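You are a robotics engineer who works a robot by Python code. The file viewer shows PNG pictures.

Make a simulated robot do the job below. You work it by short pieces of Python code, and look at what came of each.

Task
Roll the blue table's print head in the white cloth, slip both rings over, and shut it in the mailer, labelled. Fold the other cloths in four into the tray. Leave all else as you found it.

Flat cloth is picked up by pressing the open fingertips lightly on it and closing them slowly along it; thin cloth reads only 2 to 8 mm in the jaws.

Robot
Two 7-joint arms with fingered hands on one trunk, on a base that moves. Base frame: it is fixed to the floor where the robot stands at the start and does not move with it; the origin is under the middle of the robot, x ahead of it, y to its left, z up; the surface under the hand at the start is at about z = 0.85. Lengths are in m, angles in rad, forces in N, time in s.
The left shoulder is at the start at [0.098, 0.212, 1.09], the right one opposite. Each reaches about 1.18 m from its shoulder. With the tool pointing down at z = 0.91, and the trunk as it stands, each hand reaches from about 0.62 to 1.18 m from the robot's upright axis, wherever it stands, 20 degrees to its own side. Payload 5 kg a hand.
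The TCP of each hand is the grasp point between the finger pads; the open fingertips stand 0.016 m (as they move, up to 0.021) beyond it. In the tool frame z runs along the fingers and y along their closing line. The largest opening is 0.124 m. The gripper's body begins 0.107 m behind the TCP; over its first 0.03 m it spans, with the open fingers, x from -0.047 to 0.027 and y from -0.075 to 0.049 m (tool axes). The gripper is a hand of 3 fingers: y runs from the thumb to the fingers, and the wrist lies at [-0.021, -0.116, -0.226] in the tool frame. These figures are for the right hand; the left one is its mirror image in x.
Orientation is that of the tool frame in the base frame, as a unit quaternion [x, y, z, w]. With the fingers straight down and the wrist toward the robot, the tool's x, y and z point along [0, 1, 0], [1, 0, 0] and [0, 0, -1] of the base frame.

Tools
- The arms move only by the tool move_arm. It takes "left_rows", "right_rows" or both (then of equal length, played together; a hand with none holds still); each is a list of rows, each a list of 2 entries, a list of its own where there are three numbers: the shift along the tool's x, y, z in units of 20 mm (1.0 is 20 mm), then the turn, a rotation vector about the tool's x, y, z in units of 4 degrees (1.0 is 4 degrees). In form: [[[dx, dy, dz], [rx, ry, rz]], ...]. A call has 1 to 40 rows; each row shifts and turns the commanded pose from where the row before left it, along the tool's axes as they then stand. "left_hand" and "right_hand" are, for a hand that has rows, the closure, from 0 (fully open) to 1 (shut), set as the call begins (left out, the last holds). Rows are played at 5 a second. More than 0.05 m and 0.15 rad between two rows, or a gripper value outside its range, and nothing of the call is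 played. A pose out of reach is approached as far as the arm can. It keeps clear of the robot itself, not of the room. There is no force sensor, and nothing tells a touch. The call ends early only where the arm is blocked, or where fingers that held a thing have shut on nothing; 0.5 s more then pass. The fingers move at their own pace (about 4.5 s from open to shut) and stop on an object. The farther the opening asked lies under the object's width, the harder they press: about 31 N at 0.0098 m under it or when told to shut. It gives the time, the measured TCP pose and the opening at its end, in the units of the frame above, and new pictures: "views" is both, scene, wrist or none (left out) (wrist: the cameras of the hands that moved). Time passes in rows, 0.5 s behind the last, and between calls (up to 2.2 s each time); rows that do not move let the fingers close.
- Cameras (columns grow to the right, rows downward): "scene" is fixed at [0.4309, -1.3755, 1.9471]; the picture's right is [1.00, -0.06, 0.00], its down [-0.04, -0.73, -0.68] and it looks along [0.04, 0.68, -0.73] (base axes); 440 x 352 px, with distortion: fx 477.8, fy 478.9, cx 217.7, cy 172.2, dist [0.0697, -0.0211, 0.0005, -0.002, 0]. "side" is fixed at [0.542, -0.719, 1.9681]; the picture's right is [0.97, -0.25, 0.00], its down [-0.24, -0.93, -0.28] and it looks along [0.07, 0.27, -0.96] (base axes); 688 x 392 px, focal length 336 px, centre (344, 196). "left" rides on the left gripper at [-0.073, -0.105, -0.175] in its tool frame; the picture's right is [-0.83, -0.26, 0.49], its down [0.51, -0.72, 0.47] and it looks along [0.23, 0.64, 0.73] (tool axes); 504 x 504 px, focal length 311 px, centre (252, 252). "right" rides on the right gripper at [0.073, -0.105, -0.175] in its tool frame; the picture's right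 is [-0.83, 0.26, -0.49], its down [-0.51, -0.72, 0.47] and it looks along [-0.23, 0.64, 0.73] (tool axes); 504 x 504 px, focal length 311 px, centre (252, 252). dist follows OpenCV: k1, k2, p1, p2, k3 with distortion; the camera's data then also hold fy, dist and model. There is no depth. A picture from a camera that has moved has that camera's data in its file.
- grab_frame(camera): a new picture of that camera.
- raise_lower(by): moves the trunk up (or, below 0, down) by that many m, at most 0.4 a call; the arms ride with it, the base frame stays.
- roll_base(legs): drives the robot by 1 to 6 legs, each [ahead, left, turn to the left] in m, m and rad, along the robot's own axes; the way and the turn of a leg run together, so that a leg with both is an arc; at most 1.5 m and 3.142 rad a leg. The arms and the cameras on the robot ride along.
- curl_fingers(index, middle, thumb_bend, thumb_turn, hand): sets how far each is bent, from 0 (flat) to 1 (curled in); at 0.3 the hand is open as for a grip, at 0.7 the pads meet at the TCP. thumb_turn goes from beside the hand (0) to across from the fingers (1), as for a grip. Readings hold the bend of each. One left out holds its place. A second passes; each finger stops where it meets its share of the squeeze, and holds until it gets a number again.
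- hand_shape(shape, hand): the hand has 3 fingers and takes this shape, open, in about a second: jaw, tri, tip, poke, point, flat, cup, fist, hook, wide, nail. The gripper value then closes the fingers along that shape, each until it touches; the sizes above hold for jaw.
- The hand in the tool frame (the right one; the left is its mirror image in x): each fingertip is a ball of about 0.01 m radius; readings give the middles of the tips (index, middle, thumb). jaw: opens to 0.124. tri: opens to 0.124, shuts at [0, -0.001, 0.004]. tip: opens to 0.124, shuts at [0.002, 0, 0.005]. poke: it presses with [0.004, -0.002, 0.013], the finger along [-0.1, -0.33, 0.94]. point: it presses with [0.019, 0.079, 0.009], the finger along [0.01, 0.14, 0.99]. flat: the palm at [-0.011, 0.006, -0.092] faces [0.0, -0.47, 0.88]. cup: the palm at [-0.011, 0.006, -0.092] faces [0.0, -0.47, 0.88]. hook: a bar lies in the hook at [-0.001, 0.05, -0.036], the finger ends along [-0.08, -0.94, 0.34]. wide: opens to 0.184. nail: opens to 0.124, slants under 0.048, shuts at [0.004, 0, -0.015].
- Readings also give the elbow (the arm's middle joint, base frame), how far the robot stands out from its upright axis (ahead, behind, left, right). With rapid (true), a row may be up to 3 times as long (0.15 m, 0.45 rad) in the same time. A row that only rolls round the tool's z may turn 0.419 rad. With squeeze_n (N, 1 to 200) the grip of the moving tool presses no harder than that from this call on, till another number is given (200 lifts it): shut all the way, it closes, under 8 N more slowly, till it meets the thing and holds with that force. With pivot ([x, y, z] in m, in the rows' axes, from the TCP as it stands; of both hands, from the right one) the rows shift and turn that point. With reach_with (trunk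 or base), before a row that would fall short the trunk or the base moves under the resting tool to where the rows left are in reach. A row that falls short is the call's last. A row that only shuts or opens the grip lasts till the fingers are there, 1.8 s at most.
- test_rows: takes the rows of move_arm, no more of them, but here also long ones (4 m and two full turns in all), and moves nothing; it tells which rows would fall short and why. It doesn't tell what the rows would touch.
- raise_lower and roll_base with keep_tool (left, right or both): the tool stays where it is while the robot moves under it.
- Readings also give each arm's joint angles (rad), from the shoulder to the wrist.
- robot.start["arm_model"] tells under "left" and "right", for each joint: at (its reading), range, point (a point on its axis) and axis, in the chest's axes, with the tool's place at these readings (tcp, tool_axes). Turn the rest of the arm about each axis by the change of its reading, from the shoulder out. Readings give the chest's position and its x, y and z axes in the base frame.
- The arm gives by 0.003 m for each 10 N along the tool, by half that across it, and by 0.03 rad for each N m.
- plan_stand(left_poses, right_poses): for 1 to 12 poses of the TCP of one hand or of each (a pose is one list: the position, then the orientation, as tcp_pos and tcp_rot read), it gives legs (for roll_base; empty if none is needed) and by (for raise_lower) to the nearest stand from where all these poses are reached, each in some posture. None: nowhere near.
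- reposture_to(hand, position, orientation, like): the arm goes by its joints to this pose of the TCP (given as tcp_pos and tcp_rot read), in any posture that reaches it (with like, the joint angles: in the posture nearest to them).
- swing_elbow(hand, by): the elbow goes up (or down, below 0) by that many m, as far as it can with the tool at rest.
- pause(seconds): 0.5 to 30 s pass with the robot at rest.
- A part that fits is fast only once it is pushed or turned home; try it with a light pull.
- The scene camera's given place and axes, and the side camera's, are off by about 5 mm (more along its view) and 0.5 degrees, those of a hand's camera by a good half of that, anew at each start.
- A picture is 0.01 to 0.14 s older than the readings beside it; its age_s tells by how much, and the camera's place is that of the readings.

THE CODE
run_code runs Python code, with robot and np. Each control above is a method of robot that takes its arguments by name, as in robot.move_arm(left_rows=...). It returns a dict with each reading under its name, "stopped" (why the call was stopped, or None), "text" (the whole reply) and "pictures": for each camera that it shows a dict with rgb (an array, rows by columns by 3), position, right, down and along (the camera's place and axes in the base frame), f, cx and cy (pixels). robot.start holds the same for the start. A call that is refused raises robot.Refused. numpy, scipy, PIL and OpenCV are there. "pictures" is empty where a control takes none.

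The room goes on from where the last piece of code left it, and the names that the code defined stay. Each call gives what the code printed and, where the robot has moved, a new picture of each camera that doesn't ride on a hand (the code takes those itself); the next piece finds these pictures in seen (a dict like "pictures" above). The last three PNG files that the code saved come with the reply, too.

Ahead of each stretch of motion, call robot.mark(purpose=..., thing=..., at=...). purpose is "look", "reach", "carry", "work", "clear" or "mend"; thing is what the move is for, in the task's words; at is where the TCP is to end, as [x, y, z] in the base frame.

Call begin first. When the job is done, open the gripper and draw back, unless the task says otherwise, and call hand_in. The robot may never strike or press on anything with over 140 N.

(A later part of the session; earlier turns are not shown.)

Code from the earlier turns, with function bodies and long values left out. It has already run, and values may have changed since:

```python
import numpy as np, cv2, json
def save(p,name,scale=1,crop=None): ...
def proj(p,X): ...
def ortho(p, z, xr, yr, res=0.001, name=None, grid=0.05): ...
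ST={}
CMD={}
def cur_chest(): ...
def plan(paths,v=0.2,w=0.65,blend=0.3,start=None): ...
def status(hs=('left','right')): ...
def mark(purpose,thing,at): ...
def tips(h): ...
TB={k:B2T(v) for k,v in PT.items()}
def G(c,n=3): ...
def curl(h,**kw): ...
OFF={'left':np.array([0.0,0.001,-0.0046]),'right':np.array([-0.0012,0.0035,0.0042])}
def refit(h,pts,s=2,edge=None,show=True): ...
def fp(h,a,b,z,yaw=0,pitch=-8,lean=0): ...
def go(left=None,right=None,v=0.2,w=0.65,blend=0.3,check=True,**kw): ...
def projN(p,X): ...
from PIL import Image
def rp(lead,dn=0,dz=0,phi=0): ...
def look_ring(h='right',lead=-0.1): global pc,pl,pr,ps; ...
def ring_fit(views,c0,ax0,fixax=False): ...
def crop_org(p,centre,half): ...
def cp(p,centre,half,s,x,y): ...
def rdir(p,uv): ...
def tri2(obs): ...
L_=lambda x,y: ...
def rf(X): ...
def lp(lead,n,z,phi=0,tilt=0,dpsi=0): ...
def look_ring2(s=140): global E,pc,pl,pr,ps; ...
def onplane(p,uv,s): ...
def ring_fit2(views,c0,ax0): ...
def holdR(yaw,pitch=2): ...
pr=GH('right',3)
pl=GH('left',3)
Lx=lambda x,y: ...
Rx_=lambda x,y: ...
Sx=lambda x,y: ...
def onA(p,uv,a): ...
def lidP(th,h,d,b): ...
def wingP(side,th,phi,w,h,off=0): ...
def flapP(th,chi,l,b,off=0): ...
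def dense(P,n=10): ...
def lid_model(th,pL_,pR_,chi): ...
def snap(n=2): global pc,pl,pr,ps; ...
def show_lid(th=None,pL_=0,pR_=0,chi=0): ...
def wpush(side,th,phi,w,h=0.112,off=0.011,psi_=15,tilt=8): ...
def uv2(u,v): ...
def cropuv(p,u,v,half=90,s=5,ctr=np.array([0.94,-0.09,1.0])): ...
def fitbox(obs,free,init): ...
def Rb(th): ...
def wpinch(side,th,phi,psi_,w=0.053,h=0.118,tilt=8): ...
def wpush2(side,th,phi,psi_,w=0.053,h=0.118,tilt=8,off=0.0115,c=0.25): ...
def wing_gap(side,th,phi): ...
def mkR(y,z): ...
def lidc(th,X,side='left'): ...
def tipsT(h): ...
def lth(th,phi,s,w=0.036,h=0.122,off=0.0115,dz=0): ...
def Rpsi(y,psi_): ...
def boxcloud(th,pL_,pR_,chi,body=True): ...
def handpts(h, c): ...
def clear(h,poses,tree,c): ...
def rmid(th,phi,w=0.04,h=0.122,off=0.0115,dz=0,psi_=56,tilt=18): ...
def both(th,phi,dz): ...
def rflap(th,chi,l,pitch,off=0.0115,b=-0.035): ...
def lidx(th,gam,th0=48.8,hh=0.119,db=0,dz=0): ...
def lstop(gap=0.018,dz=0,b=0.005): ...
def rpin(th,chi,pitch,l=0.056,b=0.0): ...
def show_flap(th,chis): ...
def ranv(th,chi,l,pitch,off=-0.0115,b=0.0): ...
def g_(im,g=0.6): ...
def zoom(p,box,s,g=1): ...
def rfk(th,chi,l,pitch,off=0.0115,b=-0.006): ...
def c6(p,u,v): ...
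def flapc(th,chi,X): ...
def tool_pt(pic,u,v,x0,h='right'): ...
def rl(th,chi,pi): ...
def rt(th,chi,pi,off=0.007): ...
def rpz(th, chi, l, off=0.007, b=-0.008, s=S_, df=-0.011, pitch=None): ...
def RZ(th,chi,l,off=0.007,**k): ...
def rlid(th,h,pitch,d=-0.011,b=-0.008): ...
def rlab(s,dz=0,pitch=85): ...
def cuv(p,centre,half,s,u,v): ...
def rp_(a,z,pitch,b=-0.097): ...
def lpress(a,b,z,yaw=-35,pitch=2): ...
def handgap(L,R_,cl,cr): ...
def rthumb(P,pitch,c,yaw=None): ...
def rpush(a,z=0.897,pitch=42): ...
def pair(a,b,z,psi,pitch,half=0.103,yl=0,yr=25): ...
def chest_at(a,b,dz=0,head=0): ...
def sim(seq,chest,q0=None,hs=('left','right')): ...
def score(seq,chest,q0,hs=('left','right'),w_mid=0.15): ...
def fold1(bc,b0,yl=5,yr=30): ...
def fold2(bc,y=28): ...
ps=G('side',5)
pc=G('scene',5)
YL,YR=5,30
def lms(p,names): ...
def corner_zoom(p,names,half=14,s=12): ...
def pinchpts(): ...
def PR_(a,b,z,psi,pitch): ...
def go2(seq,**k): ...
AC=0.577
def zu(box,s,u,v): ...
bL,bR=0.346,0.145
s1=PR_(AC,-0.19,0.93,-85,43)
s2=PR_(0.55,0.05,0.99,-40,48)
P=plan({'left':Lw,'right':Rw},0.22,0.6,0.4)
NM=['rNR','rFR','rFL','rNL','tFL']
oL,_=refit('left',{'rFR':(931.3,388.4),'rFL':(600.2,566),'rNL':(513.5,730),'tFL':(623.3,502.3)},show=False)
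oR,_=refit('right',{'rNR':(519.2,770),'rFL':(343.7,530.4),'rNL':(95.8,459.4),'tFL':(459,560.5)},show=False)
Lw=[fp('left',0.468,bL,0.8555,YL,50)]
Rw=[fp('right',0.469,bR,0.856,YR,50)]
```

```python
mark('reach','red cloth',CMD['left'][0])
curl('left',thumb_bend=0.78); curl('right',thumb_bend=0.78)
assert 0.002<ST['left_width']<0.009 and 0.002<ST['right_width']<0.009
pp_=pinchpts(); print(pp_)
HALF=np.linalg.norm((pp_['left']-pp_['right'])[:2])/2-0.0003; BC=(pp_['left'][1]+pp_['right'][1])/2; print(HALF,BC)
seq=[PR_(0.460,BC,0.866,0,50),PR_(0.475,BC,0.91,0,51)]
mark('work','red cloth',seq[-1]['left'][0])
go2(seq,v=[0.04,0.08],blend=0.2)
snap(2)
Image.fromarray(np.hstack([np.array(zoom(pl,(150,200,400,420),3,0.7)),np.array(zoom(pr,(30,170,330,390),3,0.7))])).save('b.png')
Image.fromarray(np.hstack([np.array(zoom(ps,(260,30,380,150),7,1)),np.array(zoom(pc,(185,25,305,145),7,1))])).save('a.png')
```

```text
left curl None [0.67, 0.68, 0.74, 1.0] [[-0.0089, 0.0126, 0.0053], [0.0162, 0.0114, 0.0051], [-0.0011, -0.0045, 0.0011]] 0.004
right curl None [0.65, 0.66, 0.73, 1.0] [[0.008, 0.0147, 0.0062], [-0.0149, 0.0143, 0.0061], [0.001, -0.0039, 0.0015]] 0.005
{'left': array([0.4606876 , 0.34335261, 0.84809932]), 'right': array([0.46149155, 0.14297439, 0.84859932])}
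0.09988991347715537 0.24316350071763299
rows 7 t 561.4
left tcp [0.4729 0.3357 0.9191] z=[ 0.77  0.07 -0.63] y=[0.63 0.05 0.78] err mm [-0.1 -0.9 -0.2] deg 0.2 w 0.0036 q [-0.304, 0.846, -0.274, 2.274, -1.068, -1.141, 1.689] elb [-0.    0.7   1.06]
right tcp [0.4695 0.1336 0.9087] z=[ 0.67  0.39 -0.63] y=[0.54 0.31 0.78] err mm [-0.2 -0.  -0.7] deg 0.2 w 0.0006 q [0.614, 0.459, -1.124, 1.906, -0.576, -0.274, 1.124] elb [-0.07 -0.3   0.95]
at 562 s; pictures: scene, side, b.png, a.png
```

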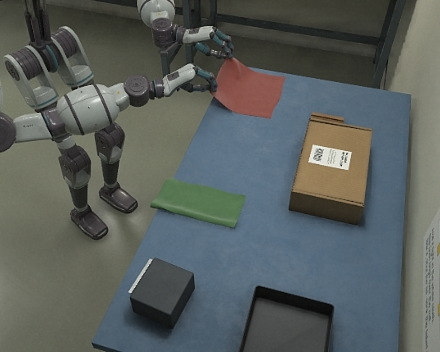

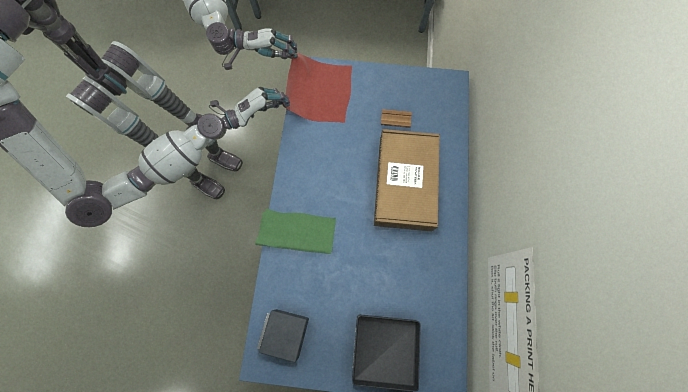

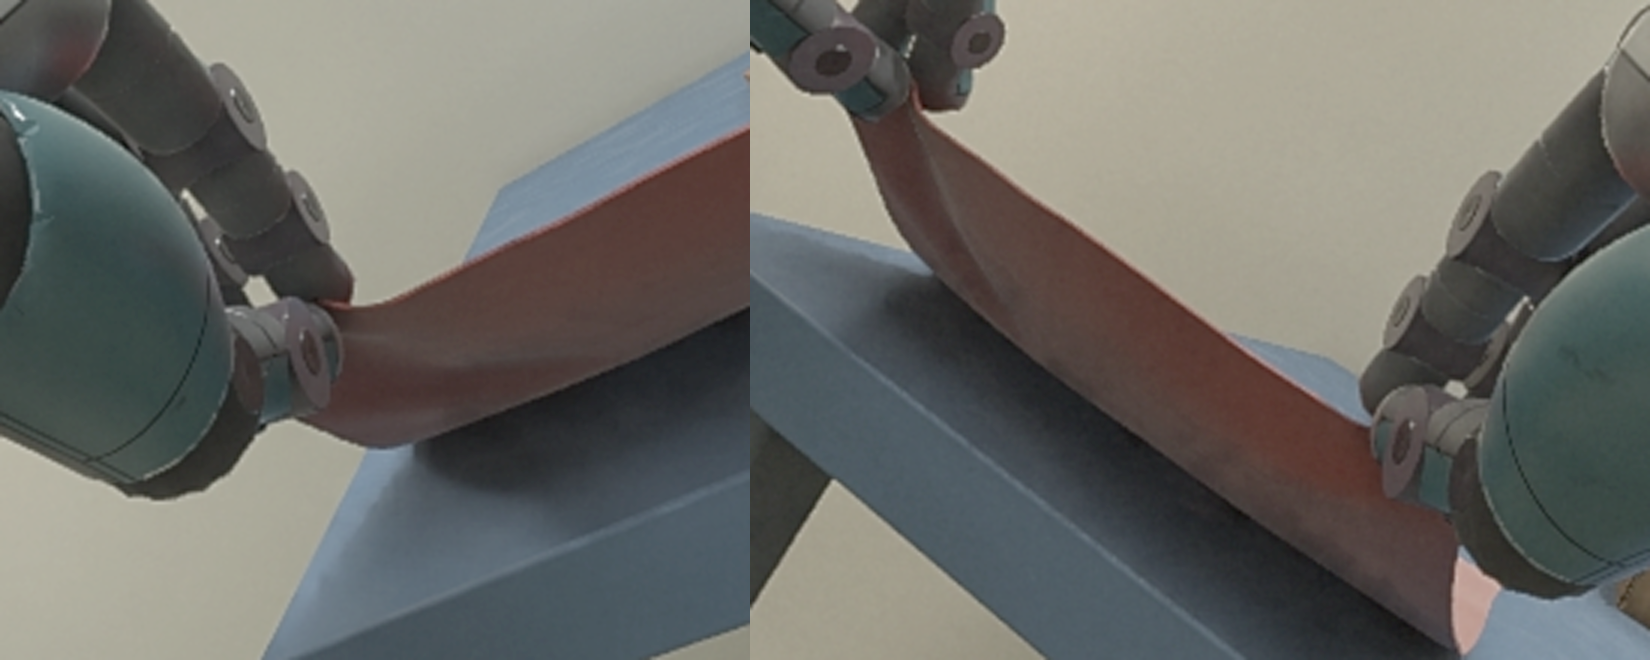

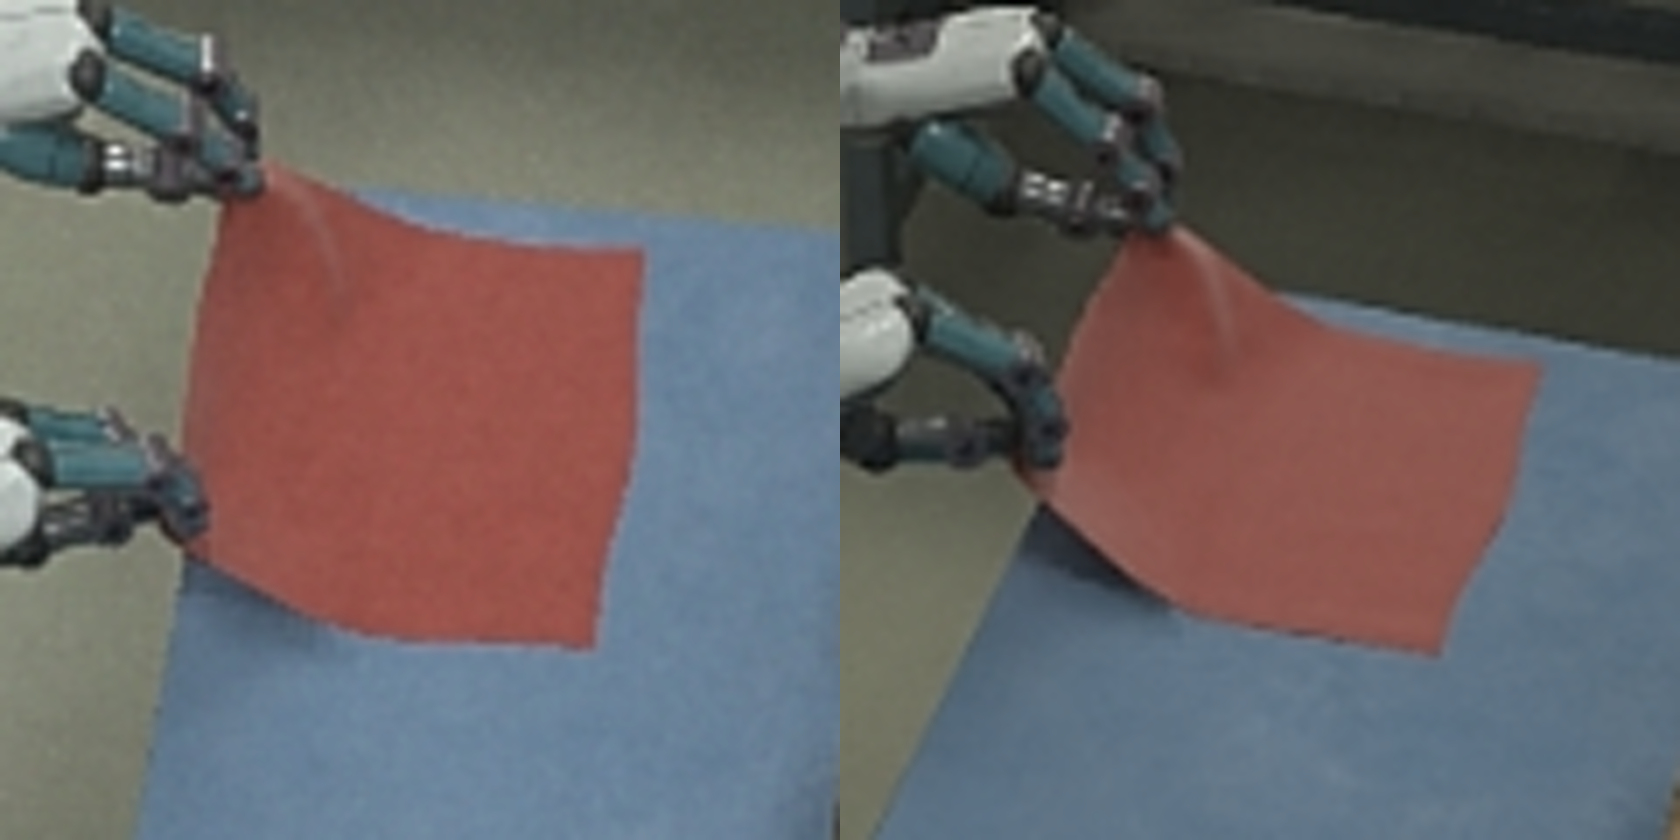

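```python
z0=np.array(zoom(pr,(200,270,310,380),7,0.6))
seq=[PR_(0.525,BC,0.99,0,54)]
mark('work','red cloth',seq[-1]['left'][0])
go2(seq,v=0.1,blend=0.3)
snap(2); print(tipsT('right'))
Image.fromarray(np.hstack([z0,np.array(zoom(pr,(200,270,310,380),7,0.6))])).save('b.png')
Image.fromarray(np.hstack([np.array(zoom(ps,(260,20,380,140),7,1)),np.array(zoom(pc,(185,15,305,135),7,1))])).save('a.png'); save(pl,'c.png',2)
```

```text
rows 7 t 563.4
left tcp [0.5233 0.3352 0.9992] z=[ 0.81  0.07 -0.59] y=[0.59 0.05 0.81] err mm [ 0.4 -1.3  0. ] deg 0.2 w 0.0036 q [-0.209, 0.918, -0.204, 2.335, -0.92, -1.161, 1.588] elb [0.04 0.71 1.07]
right tcp [0.519  0.1327 0.9883] z=[ 0.7   0.4  -0.59] y=[0.51 0.29 0.81] err mm [-0.6 -0.9 -1. ] deg 0.3 w 0.0006 q [0.775, 0.44, -1.15, 1.92, -0.456, -0.332, 1.121] elb [-0.   -0.32  0.99]
[[ 0.0084  0.0151  0.0064]
 [-0.0143  0.011   0.0052]
 [ 0.0027  0.0035 -0.0025]]
at 564 s; pictures: scene, side, b.png, a.png, c.png
```

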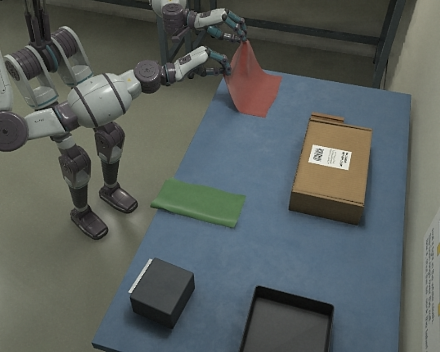

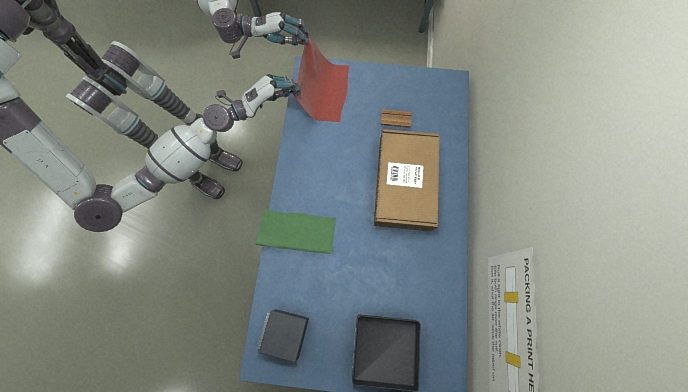

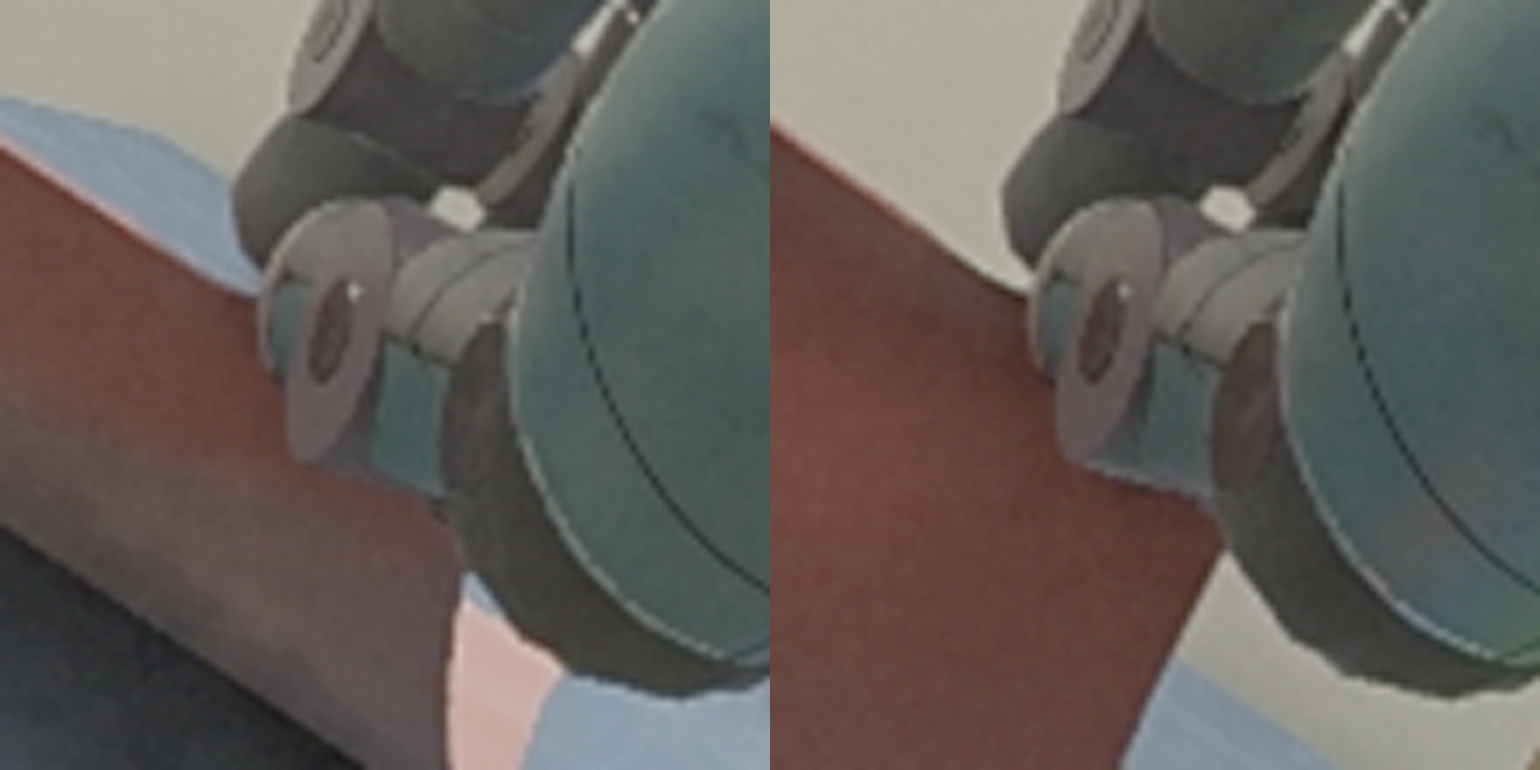

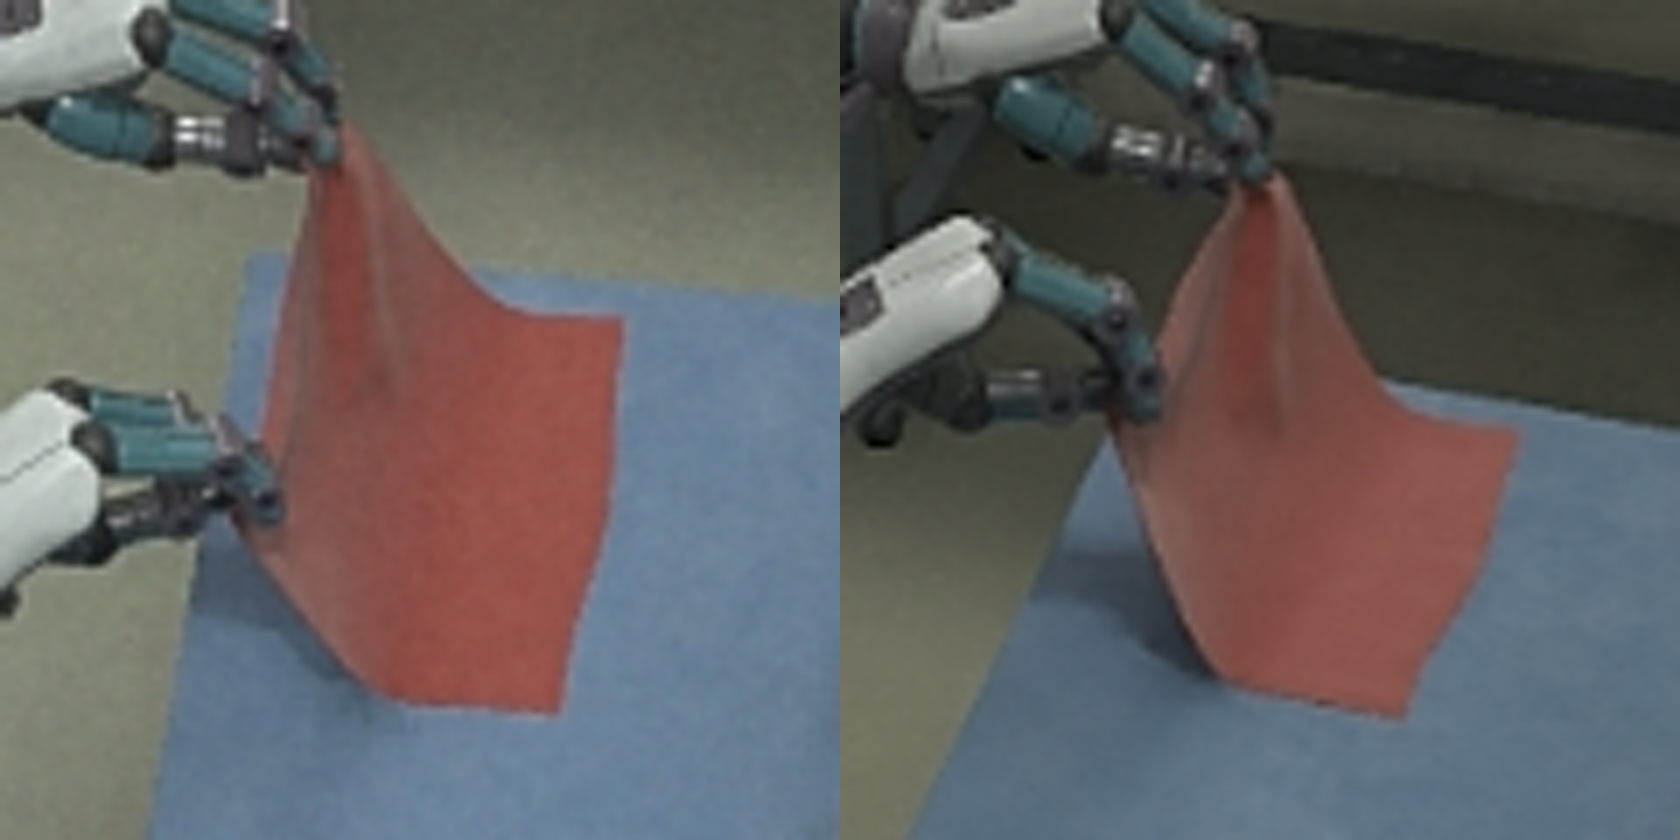

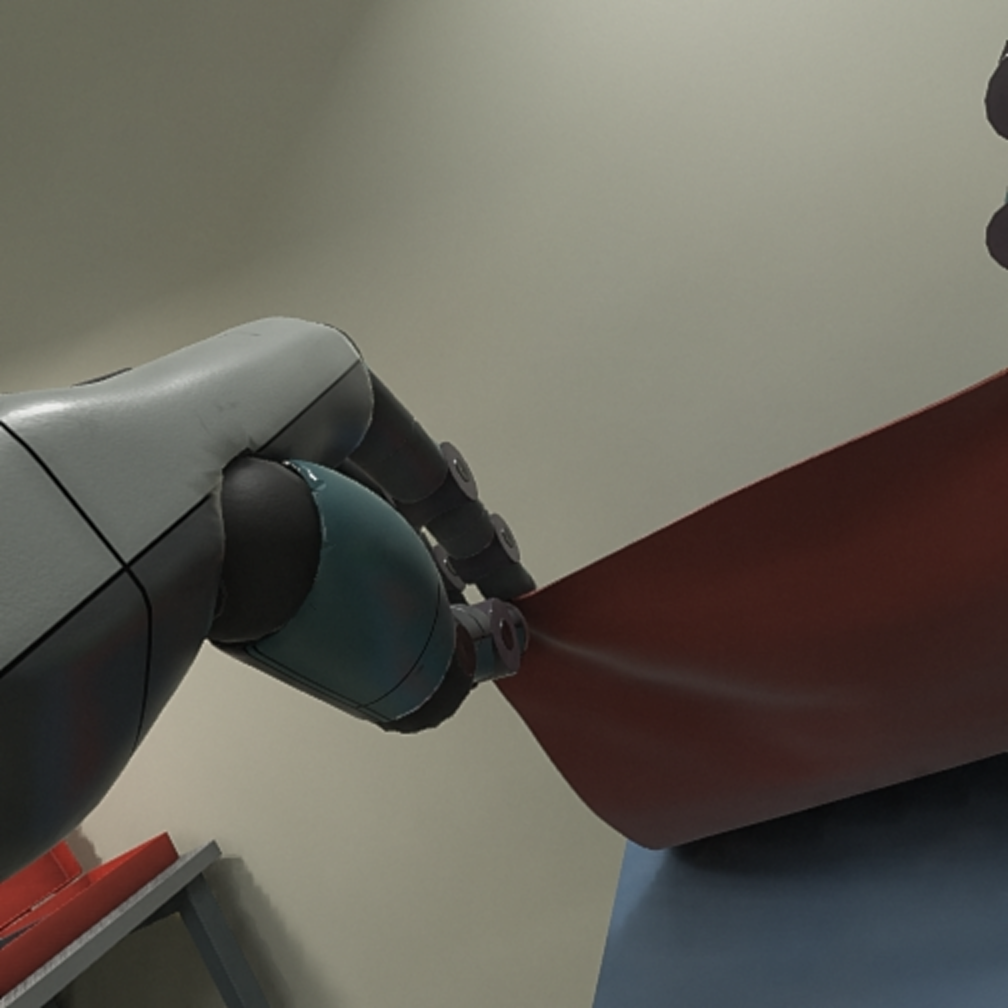

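```python
import inspect, time
print(AC, BC, HALF, YL, YR, OFF)
status()
```

```text
0.577 0.24316350071763299 0.09988991347715537 5 30 {'left': array([-0.00094353,  0.00421036, -0.00681391]), 'right': array([0.00165954, 0.00980122, 0.00309376])}
left tcp [0.5233 0.3352 0.9992] z=[ 0.81  0.07 -0.59] y=[0.59 0.05 0.81] err mm [ 0.4 -1.3  0. ] deg 0.2 w 0.0036 q [-0.209, 0.918, -0.204, 2.335, -0.92, -1.161, 1.588] elb [0.04 0.71 1.07]
right tcp [0.519  0.1327 0.9883] z=[ 0.7   0.4  -0.59] y=[0.51 0.29 0.81] err mm [-0.6 -0.9 -1. ] deg 0.3 w 0.0006 q [0.775, 0.44, -1.15, 1.92, -0.456, -0.332, 1.121] elb [-0.   -0.32  0.99]
at 564 s; pictures: none, as the robot has not moved
```

```python
snap(2)
save(pl['rgb'] if isinstance(pl,dict) else pl,'l.png') if False else None
```

```text
at 564 s; pictures: none, as the robot has not moved
```

```python
Image.fromarray(np.hstack([zoom(pl,(0,0,504,504),1.8),zoom(pr,(0,0,504,504),1.8)])).save('a.png')
save(ps,'b.png',2.5); save(pc,'c.png',3)
```

```text
at 564 s; pictures: a.png, b.png, c.png
```

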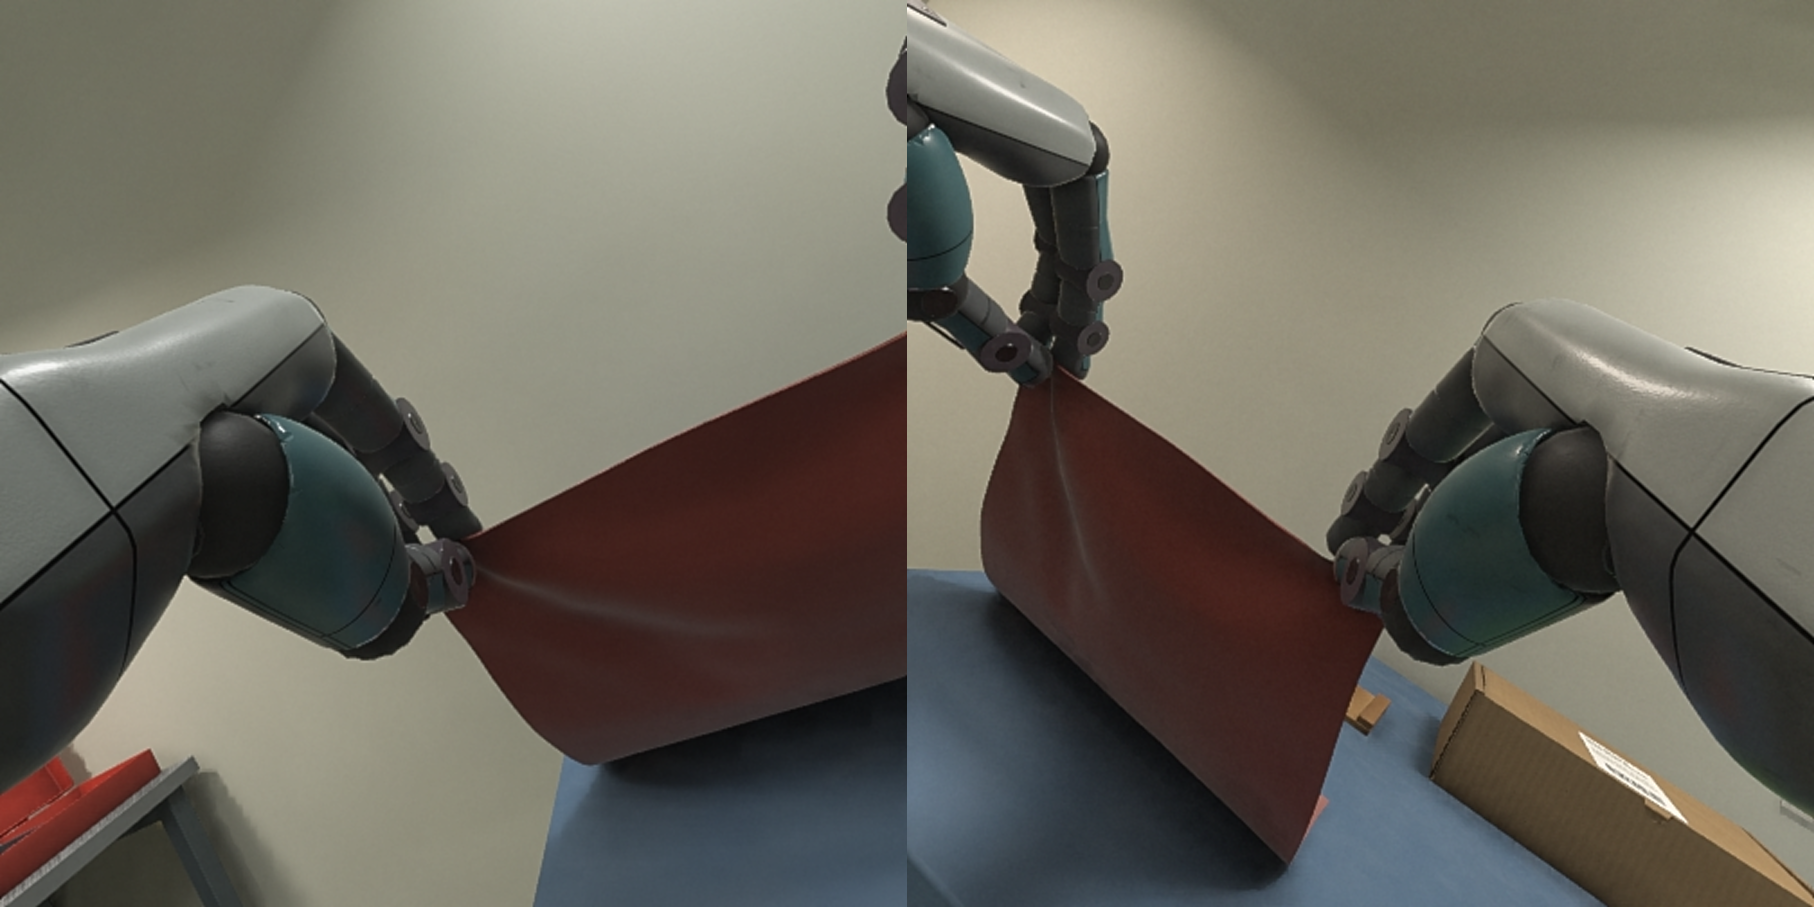

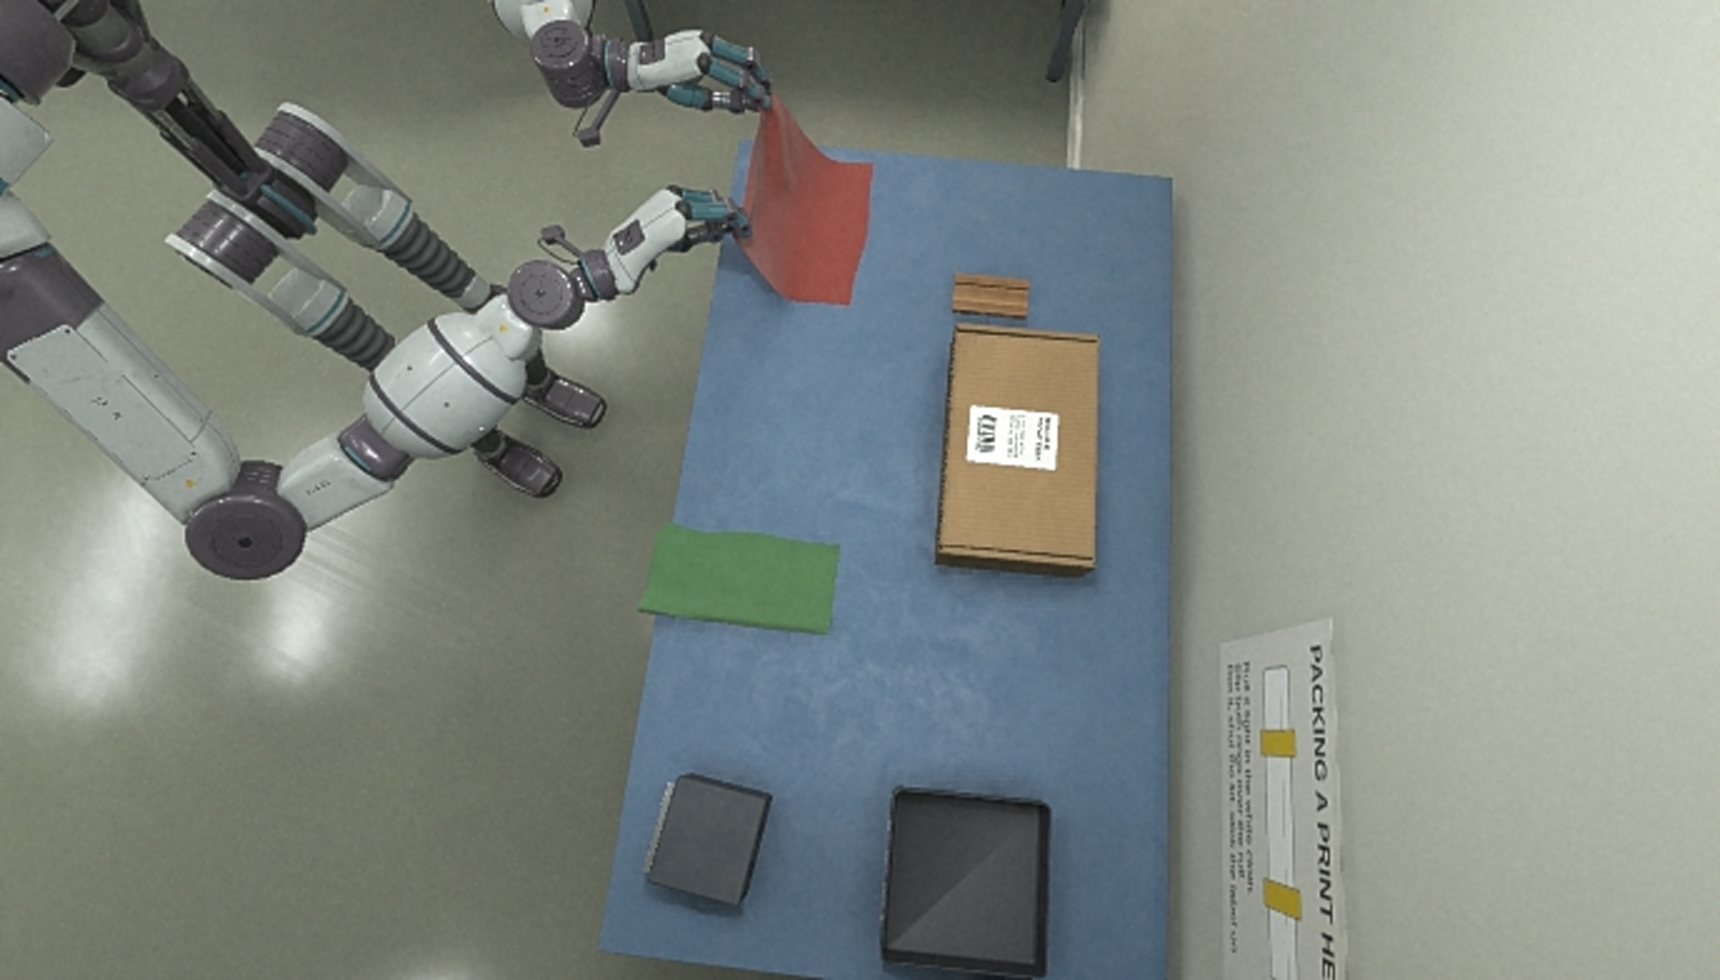

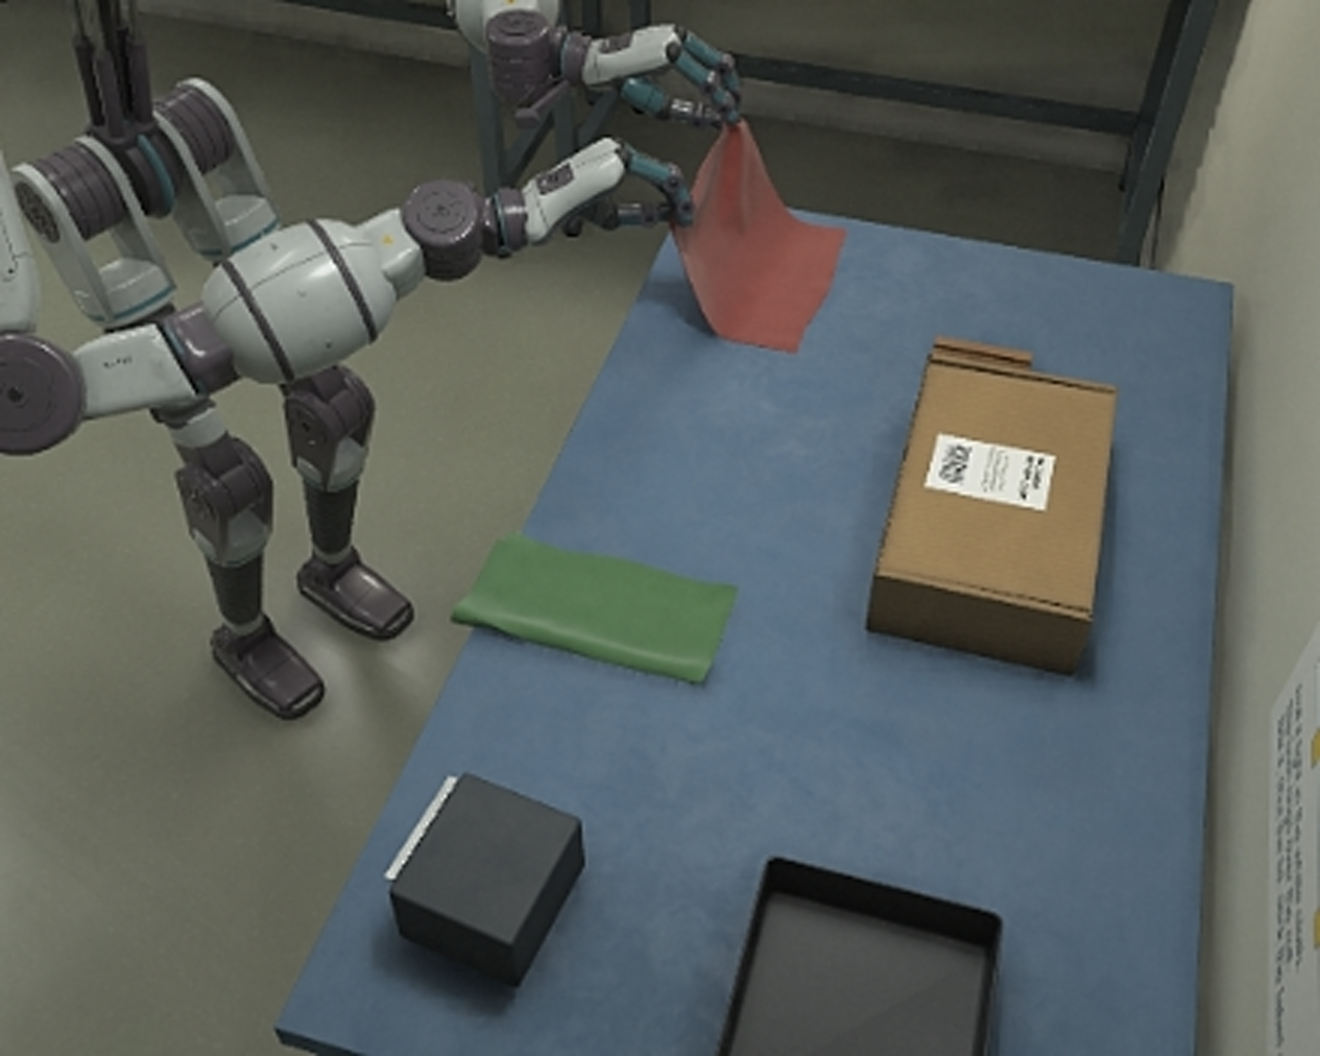

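```python
AC=0.580
seq=[PR_(0.575,BC-0.015,1.09,-8,56), PR_(AC,0.11,1.115,-48,56), PR_(AC,-0.012,1.112,-90,56)]
print(score([{'left':CMD['left'],'right':CMD['right']}]+seq,cur_chest(),{h:ST[h+'_joint angles'] for h in('left','right')})[0])
mark('carry','red cloth',[AC,-0.012,1.112])
go2(seq,v=0.14,w=0.5,blend=0.5)
snap(2)
Image.fromarray(np.hstack([zoom(pl,(0,0,504,504),1.8),zoom(pr,(0,0,504,504),1.8)])).save('a.png')
```

```text
0.23343326000623707
rows 22 t 568.8
left tcp [ 0.6782 -0.0141  1.1207] z=[ 0.07 -0.83 -0.56] y=[ 0.05 -0.56  0.83] err mm [-0.3 -1.  -0.4] deg 0.2 w 0.0034 q [0.995, 0.812, -0.782, 1.48, -0.555, 0.672, 1.648] elb [0.35 0.54 1.13]
right tcp [ 0.4778 -0.0183  1.1102] z=[ 0.42 -0.72 -0.56] y=[ 0.28 -0.48  0.83] err mm [-0.7 -0.4 -0.9] deg 0.2 w 0.0008 q [0.71, -0.03, -1.068, 1.869, -1.323, -1.861, 1.004] elb [ 0.07 -0.11  0.95]
at 570 s; pictures: scene, side, a.png
```

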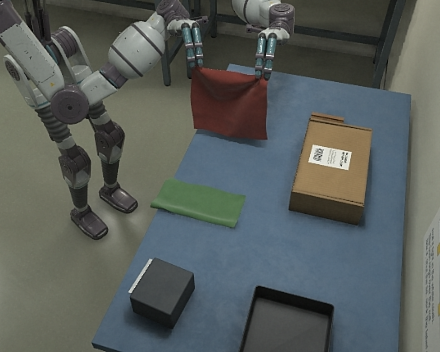

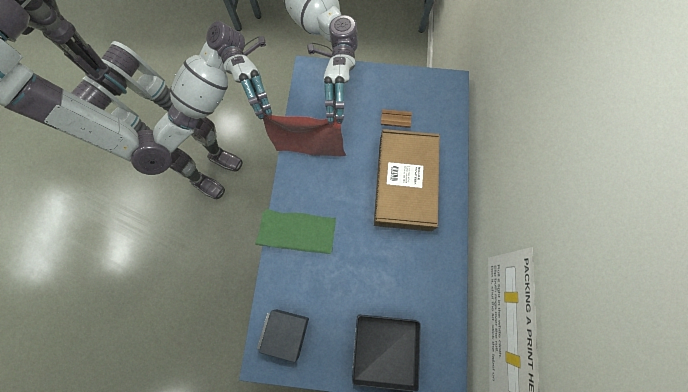

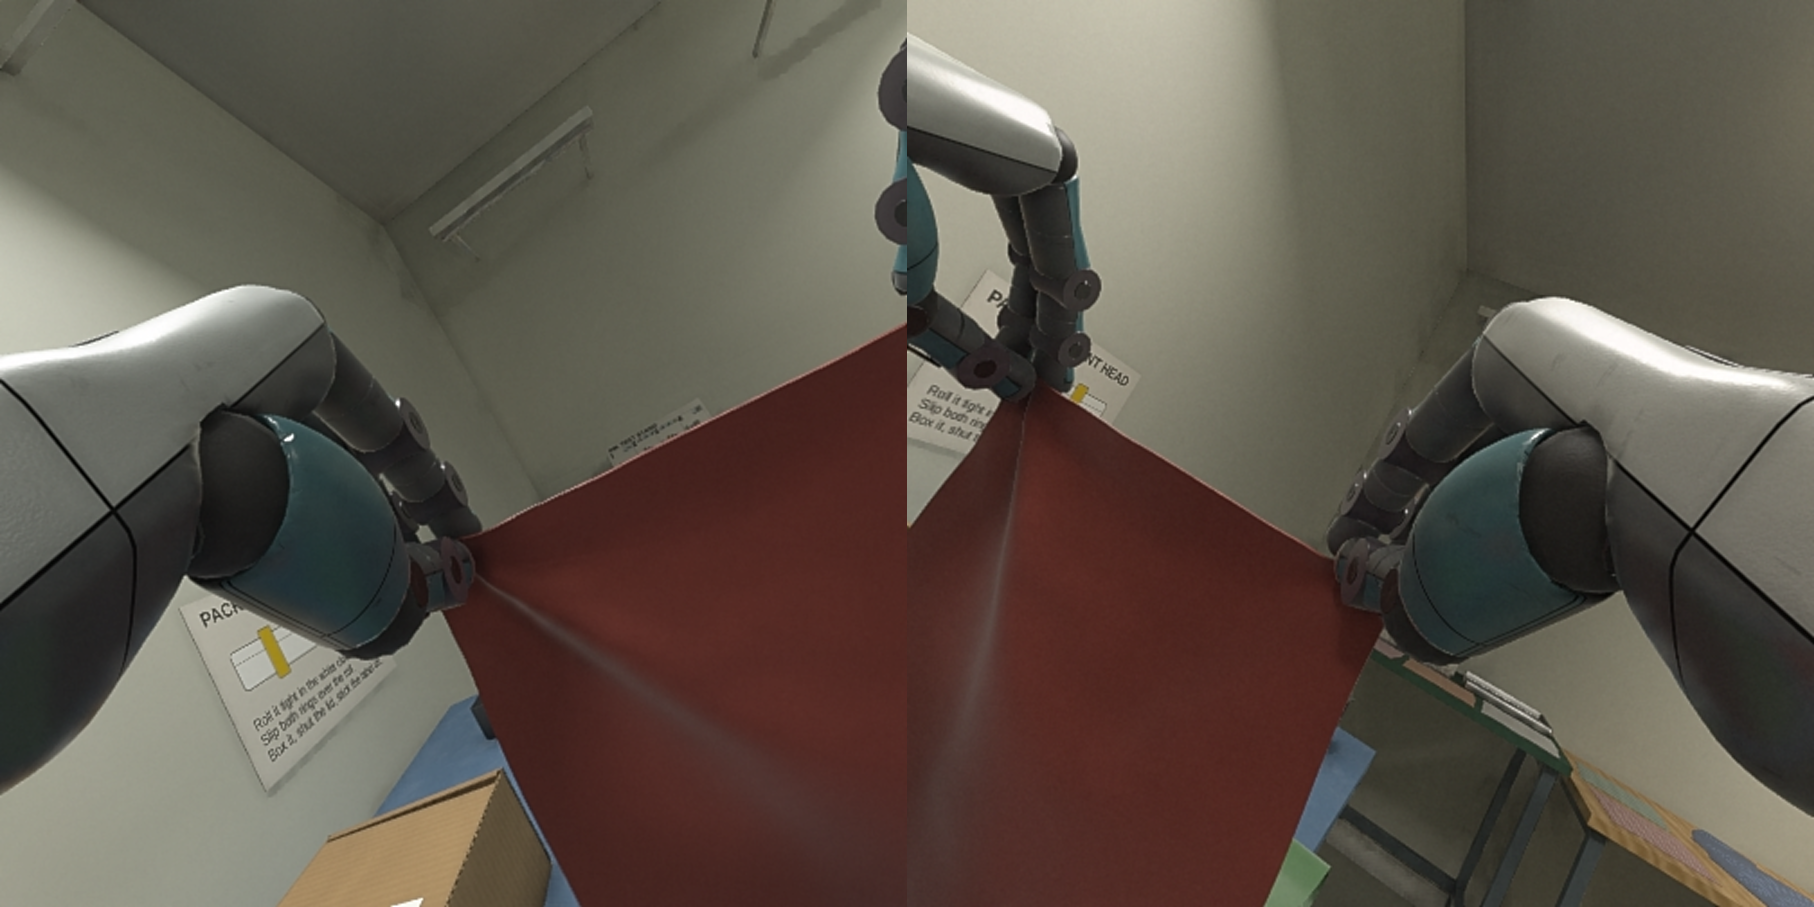

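```python
ps=G('side',4); pc=G('scene',4)
Image.fromarray(zoom(ps,(250,95,360,170),12)).save('a.png')
Image.fromarray(zoom(pc,(180,50,290,150),12)).save('b.png')
```

```text
at 570 s; pictures: a.png, b.png
```

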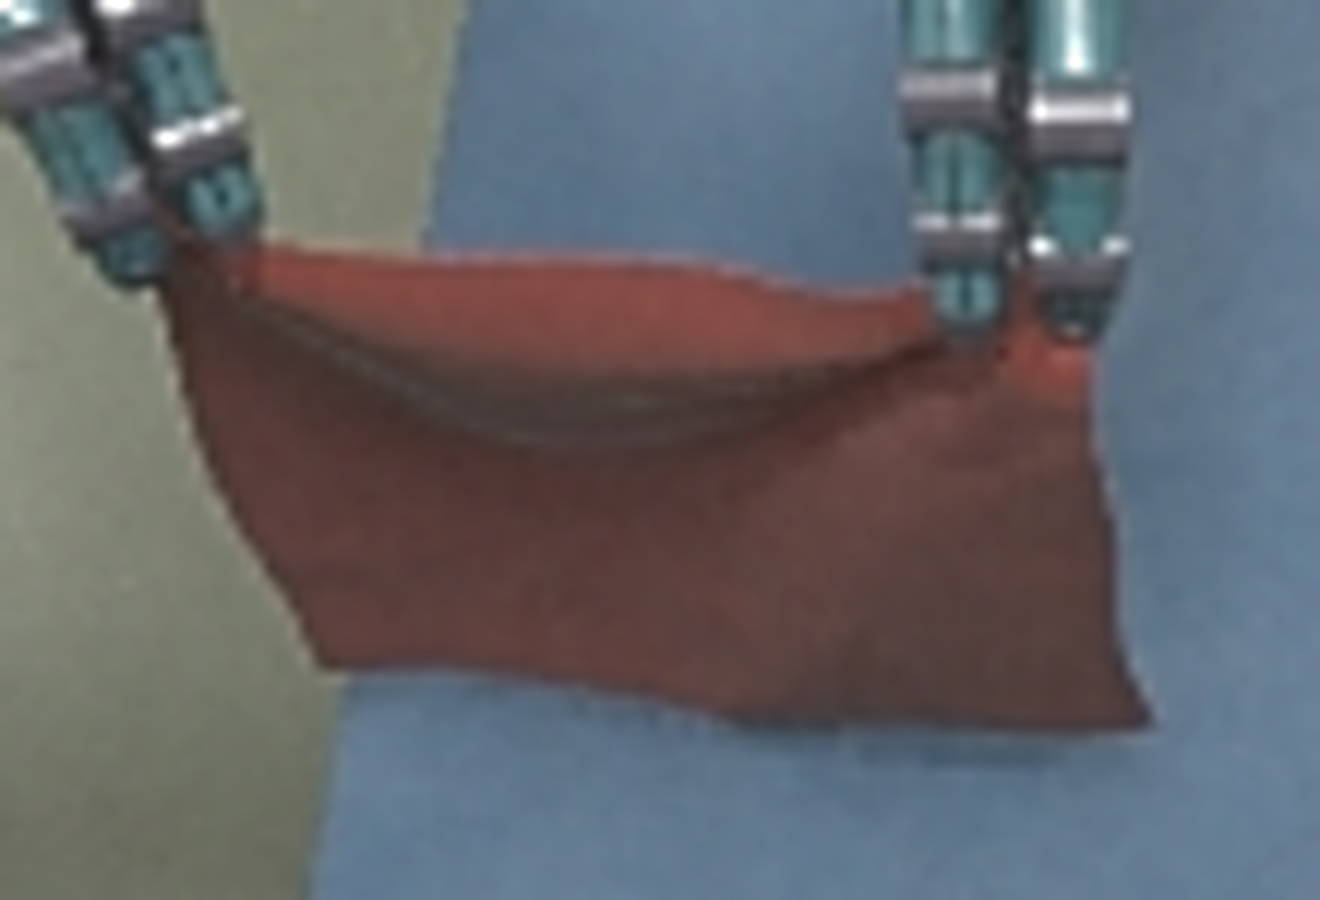

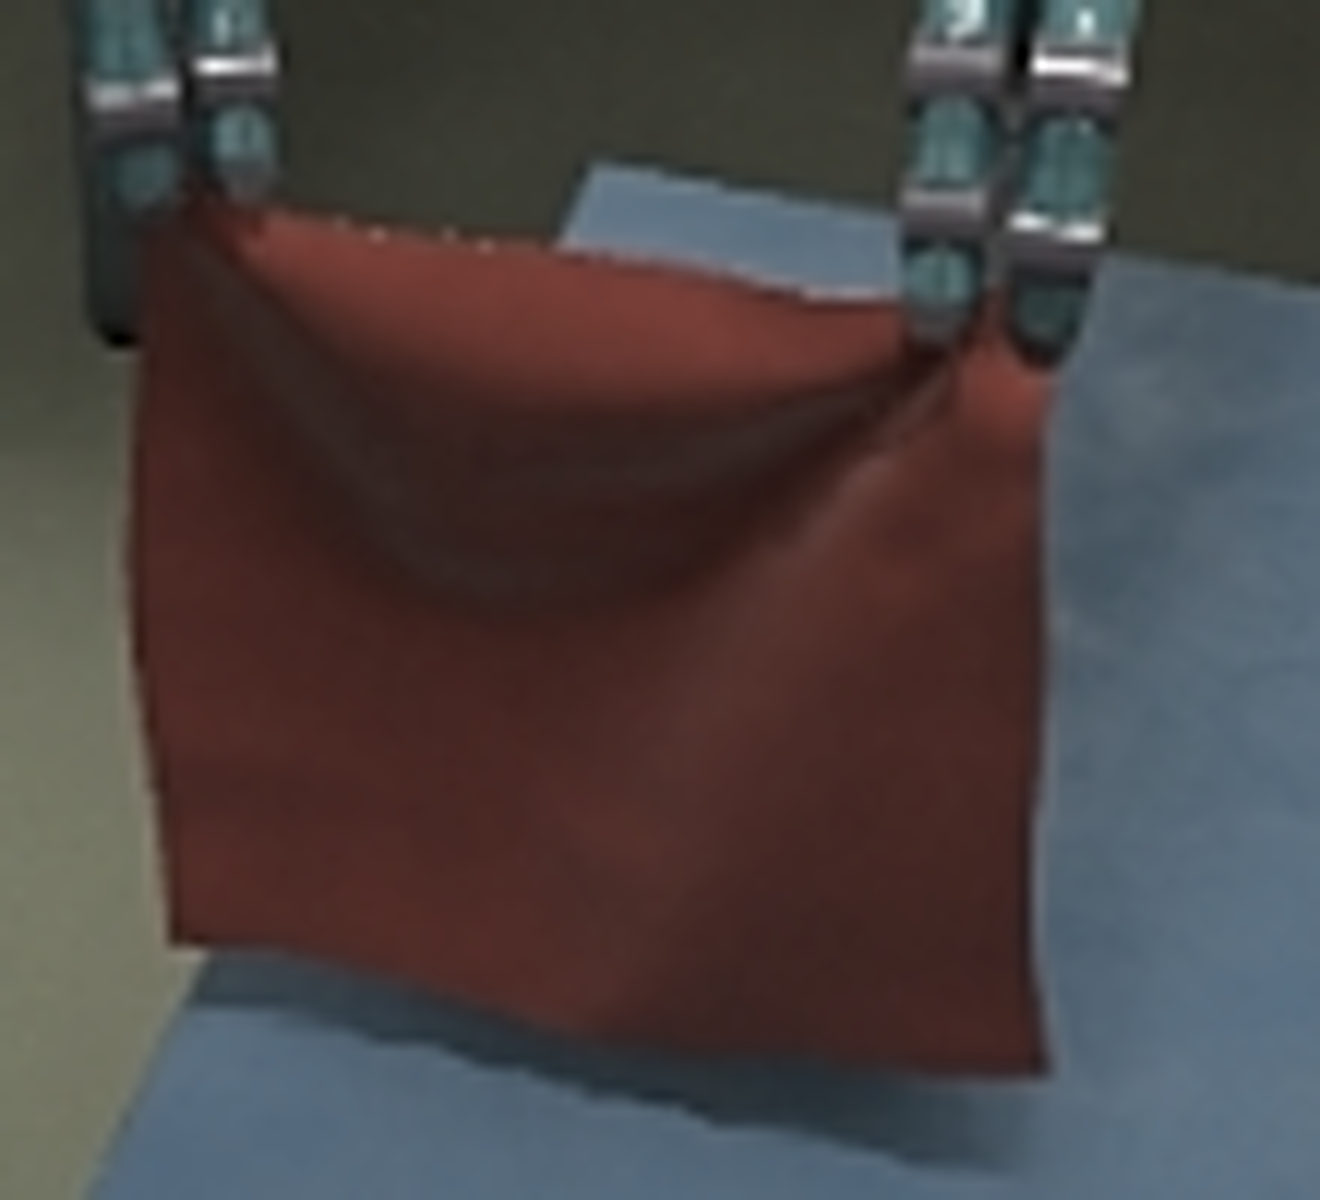

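```python
bs=(250,95,360,170); bc_=(180,50,290,150)
for n,(u1,u2) in {'BN':((320,668),(170,945)),'BF':((1156,727),(1052,1077)),'Lidx':((967,305),(940,305)),'Lmid':((1072,302),(1048,318)),'Ridx':((222,207),(243,158)),'Rmid':((135,252),(145,178))}.items():
    print(n,tri2([(ps,zu(bs,12,*u1)),(pc,zu(bc_,12,*u2))]))
print(tipsT('left'),tipsT('right')); print(pinchpts())
```

```text
BN (array([ 0.46485462, -0.02621696,  0.86909401]), [0.1, 0.1])
BF (array([ 0.71423163, -0.02737242,  0.88839907]), [0.1, 0.1])
Lidx (array([ 0.6684356 , -0.02720093,  1.12688544]), [0.2, 0.2])
Lmid (array([ 0.69319475, -0.02295986,  1.12541591]), [0.4, 0.4])
Ridx (array([ 0.49190659, -0.02058063,  1.12822155]), [0.1, 0.1])
Rmid (array([ 0.47217986, -0.03377922,  1.1269641 ]), [0.9, 0.9])
[[-0.0085  0.0152  0.0063]
 [ 0.0164  0.011   0.0058]
 [-0.0013 -0.0012 -0.0007]] [[ 0.0089  0.0152  0.0082]
 [-0.0143  0.011   0.0052]
 [ 0.0027  0.0035 -0.0025]]
{'left': array([ 0.67988991, -0.012     ,  1.112     ]), 'right': array([ 0.48011009, -0.012     ,  1.112     ])}
at 570 s; pictures: none, as the robot has not moved
```

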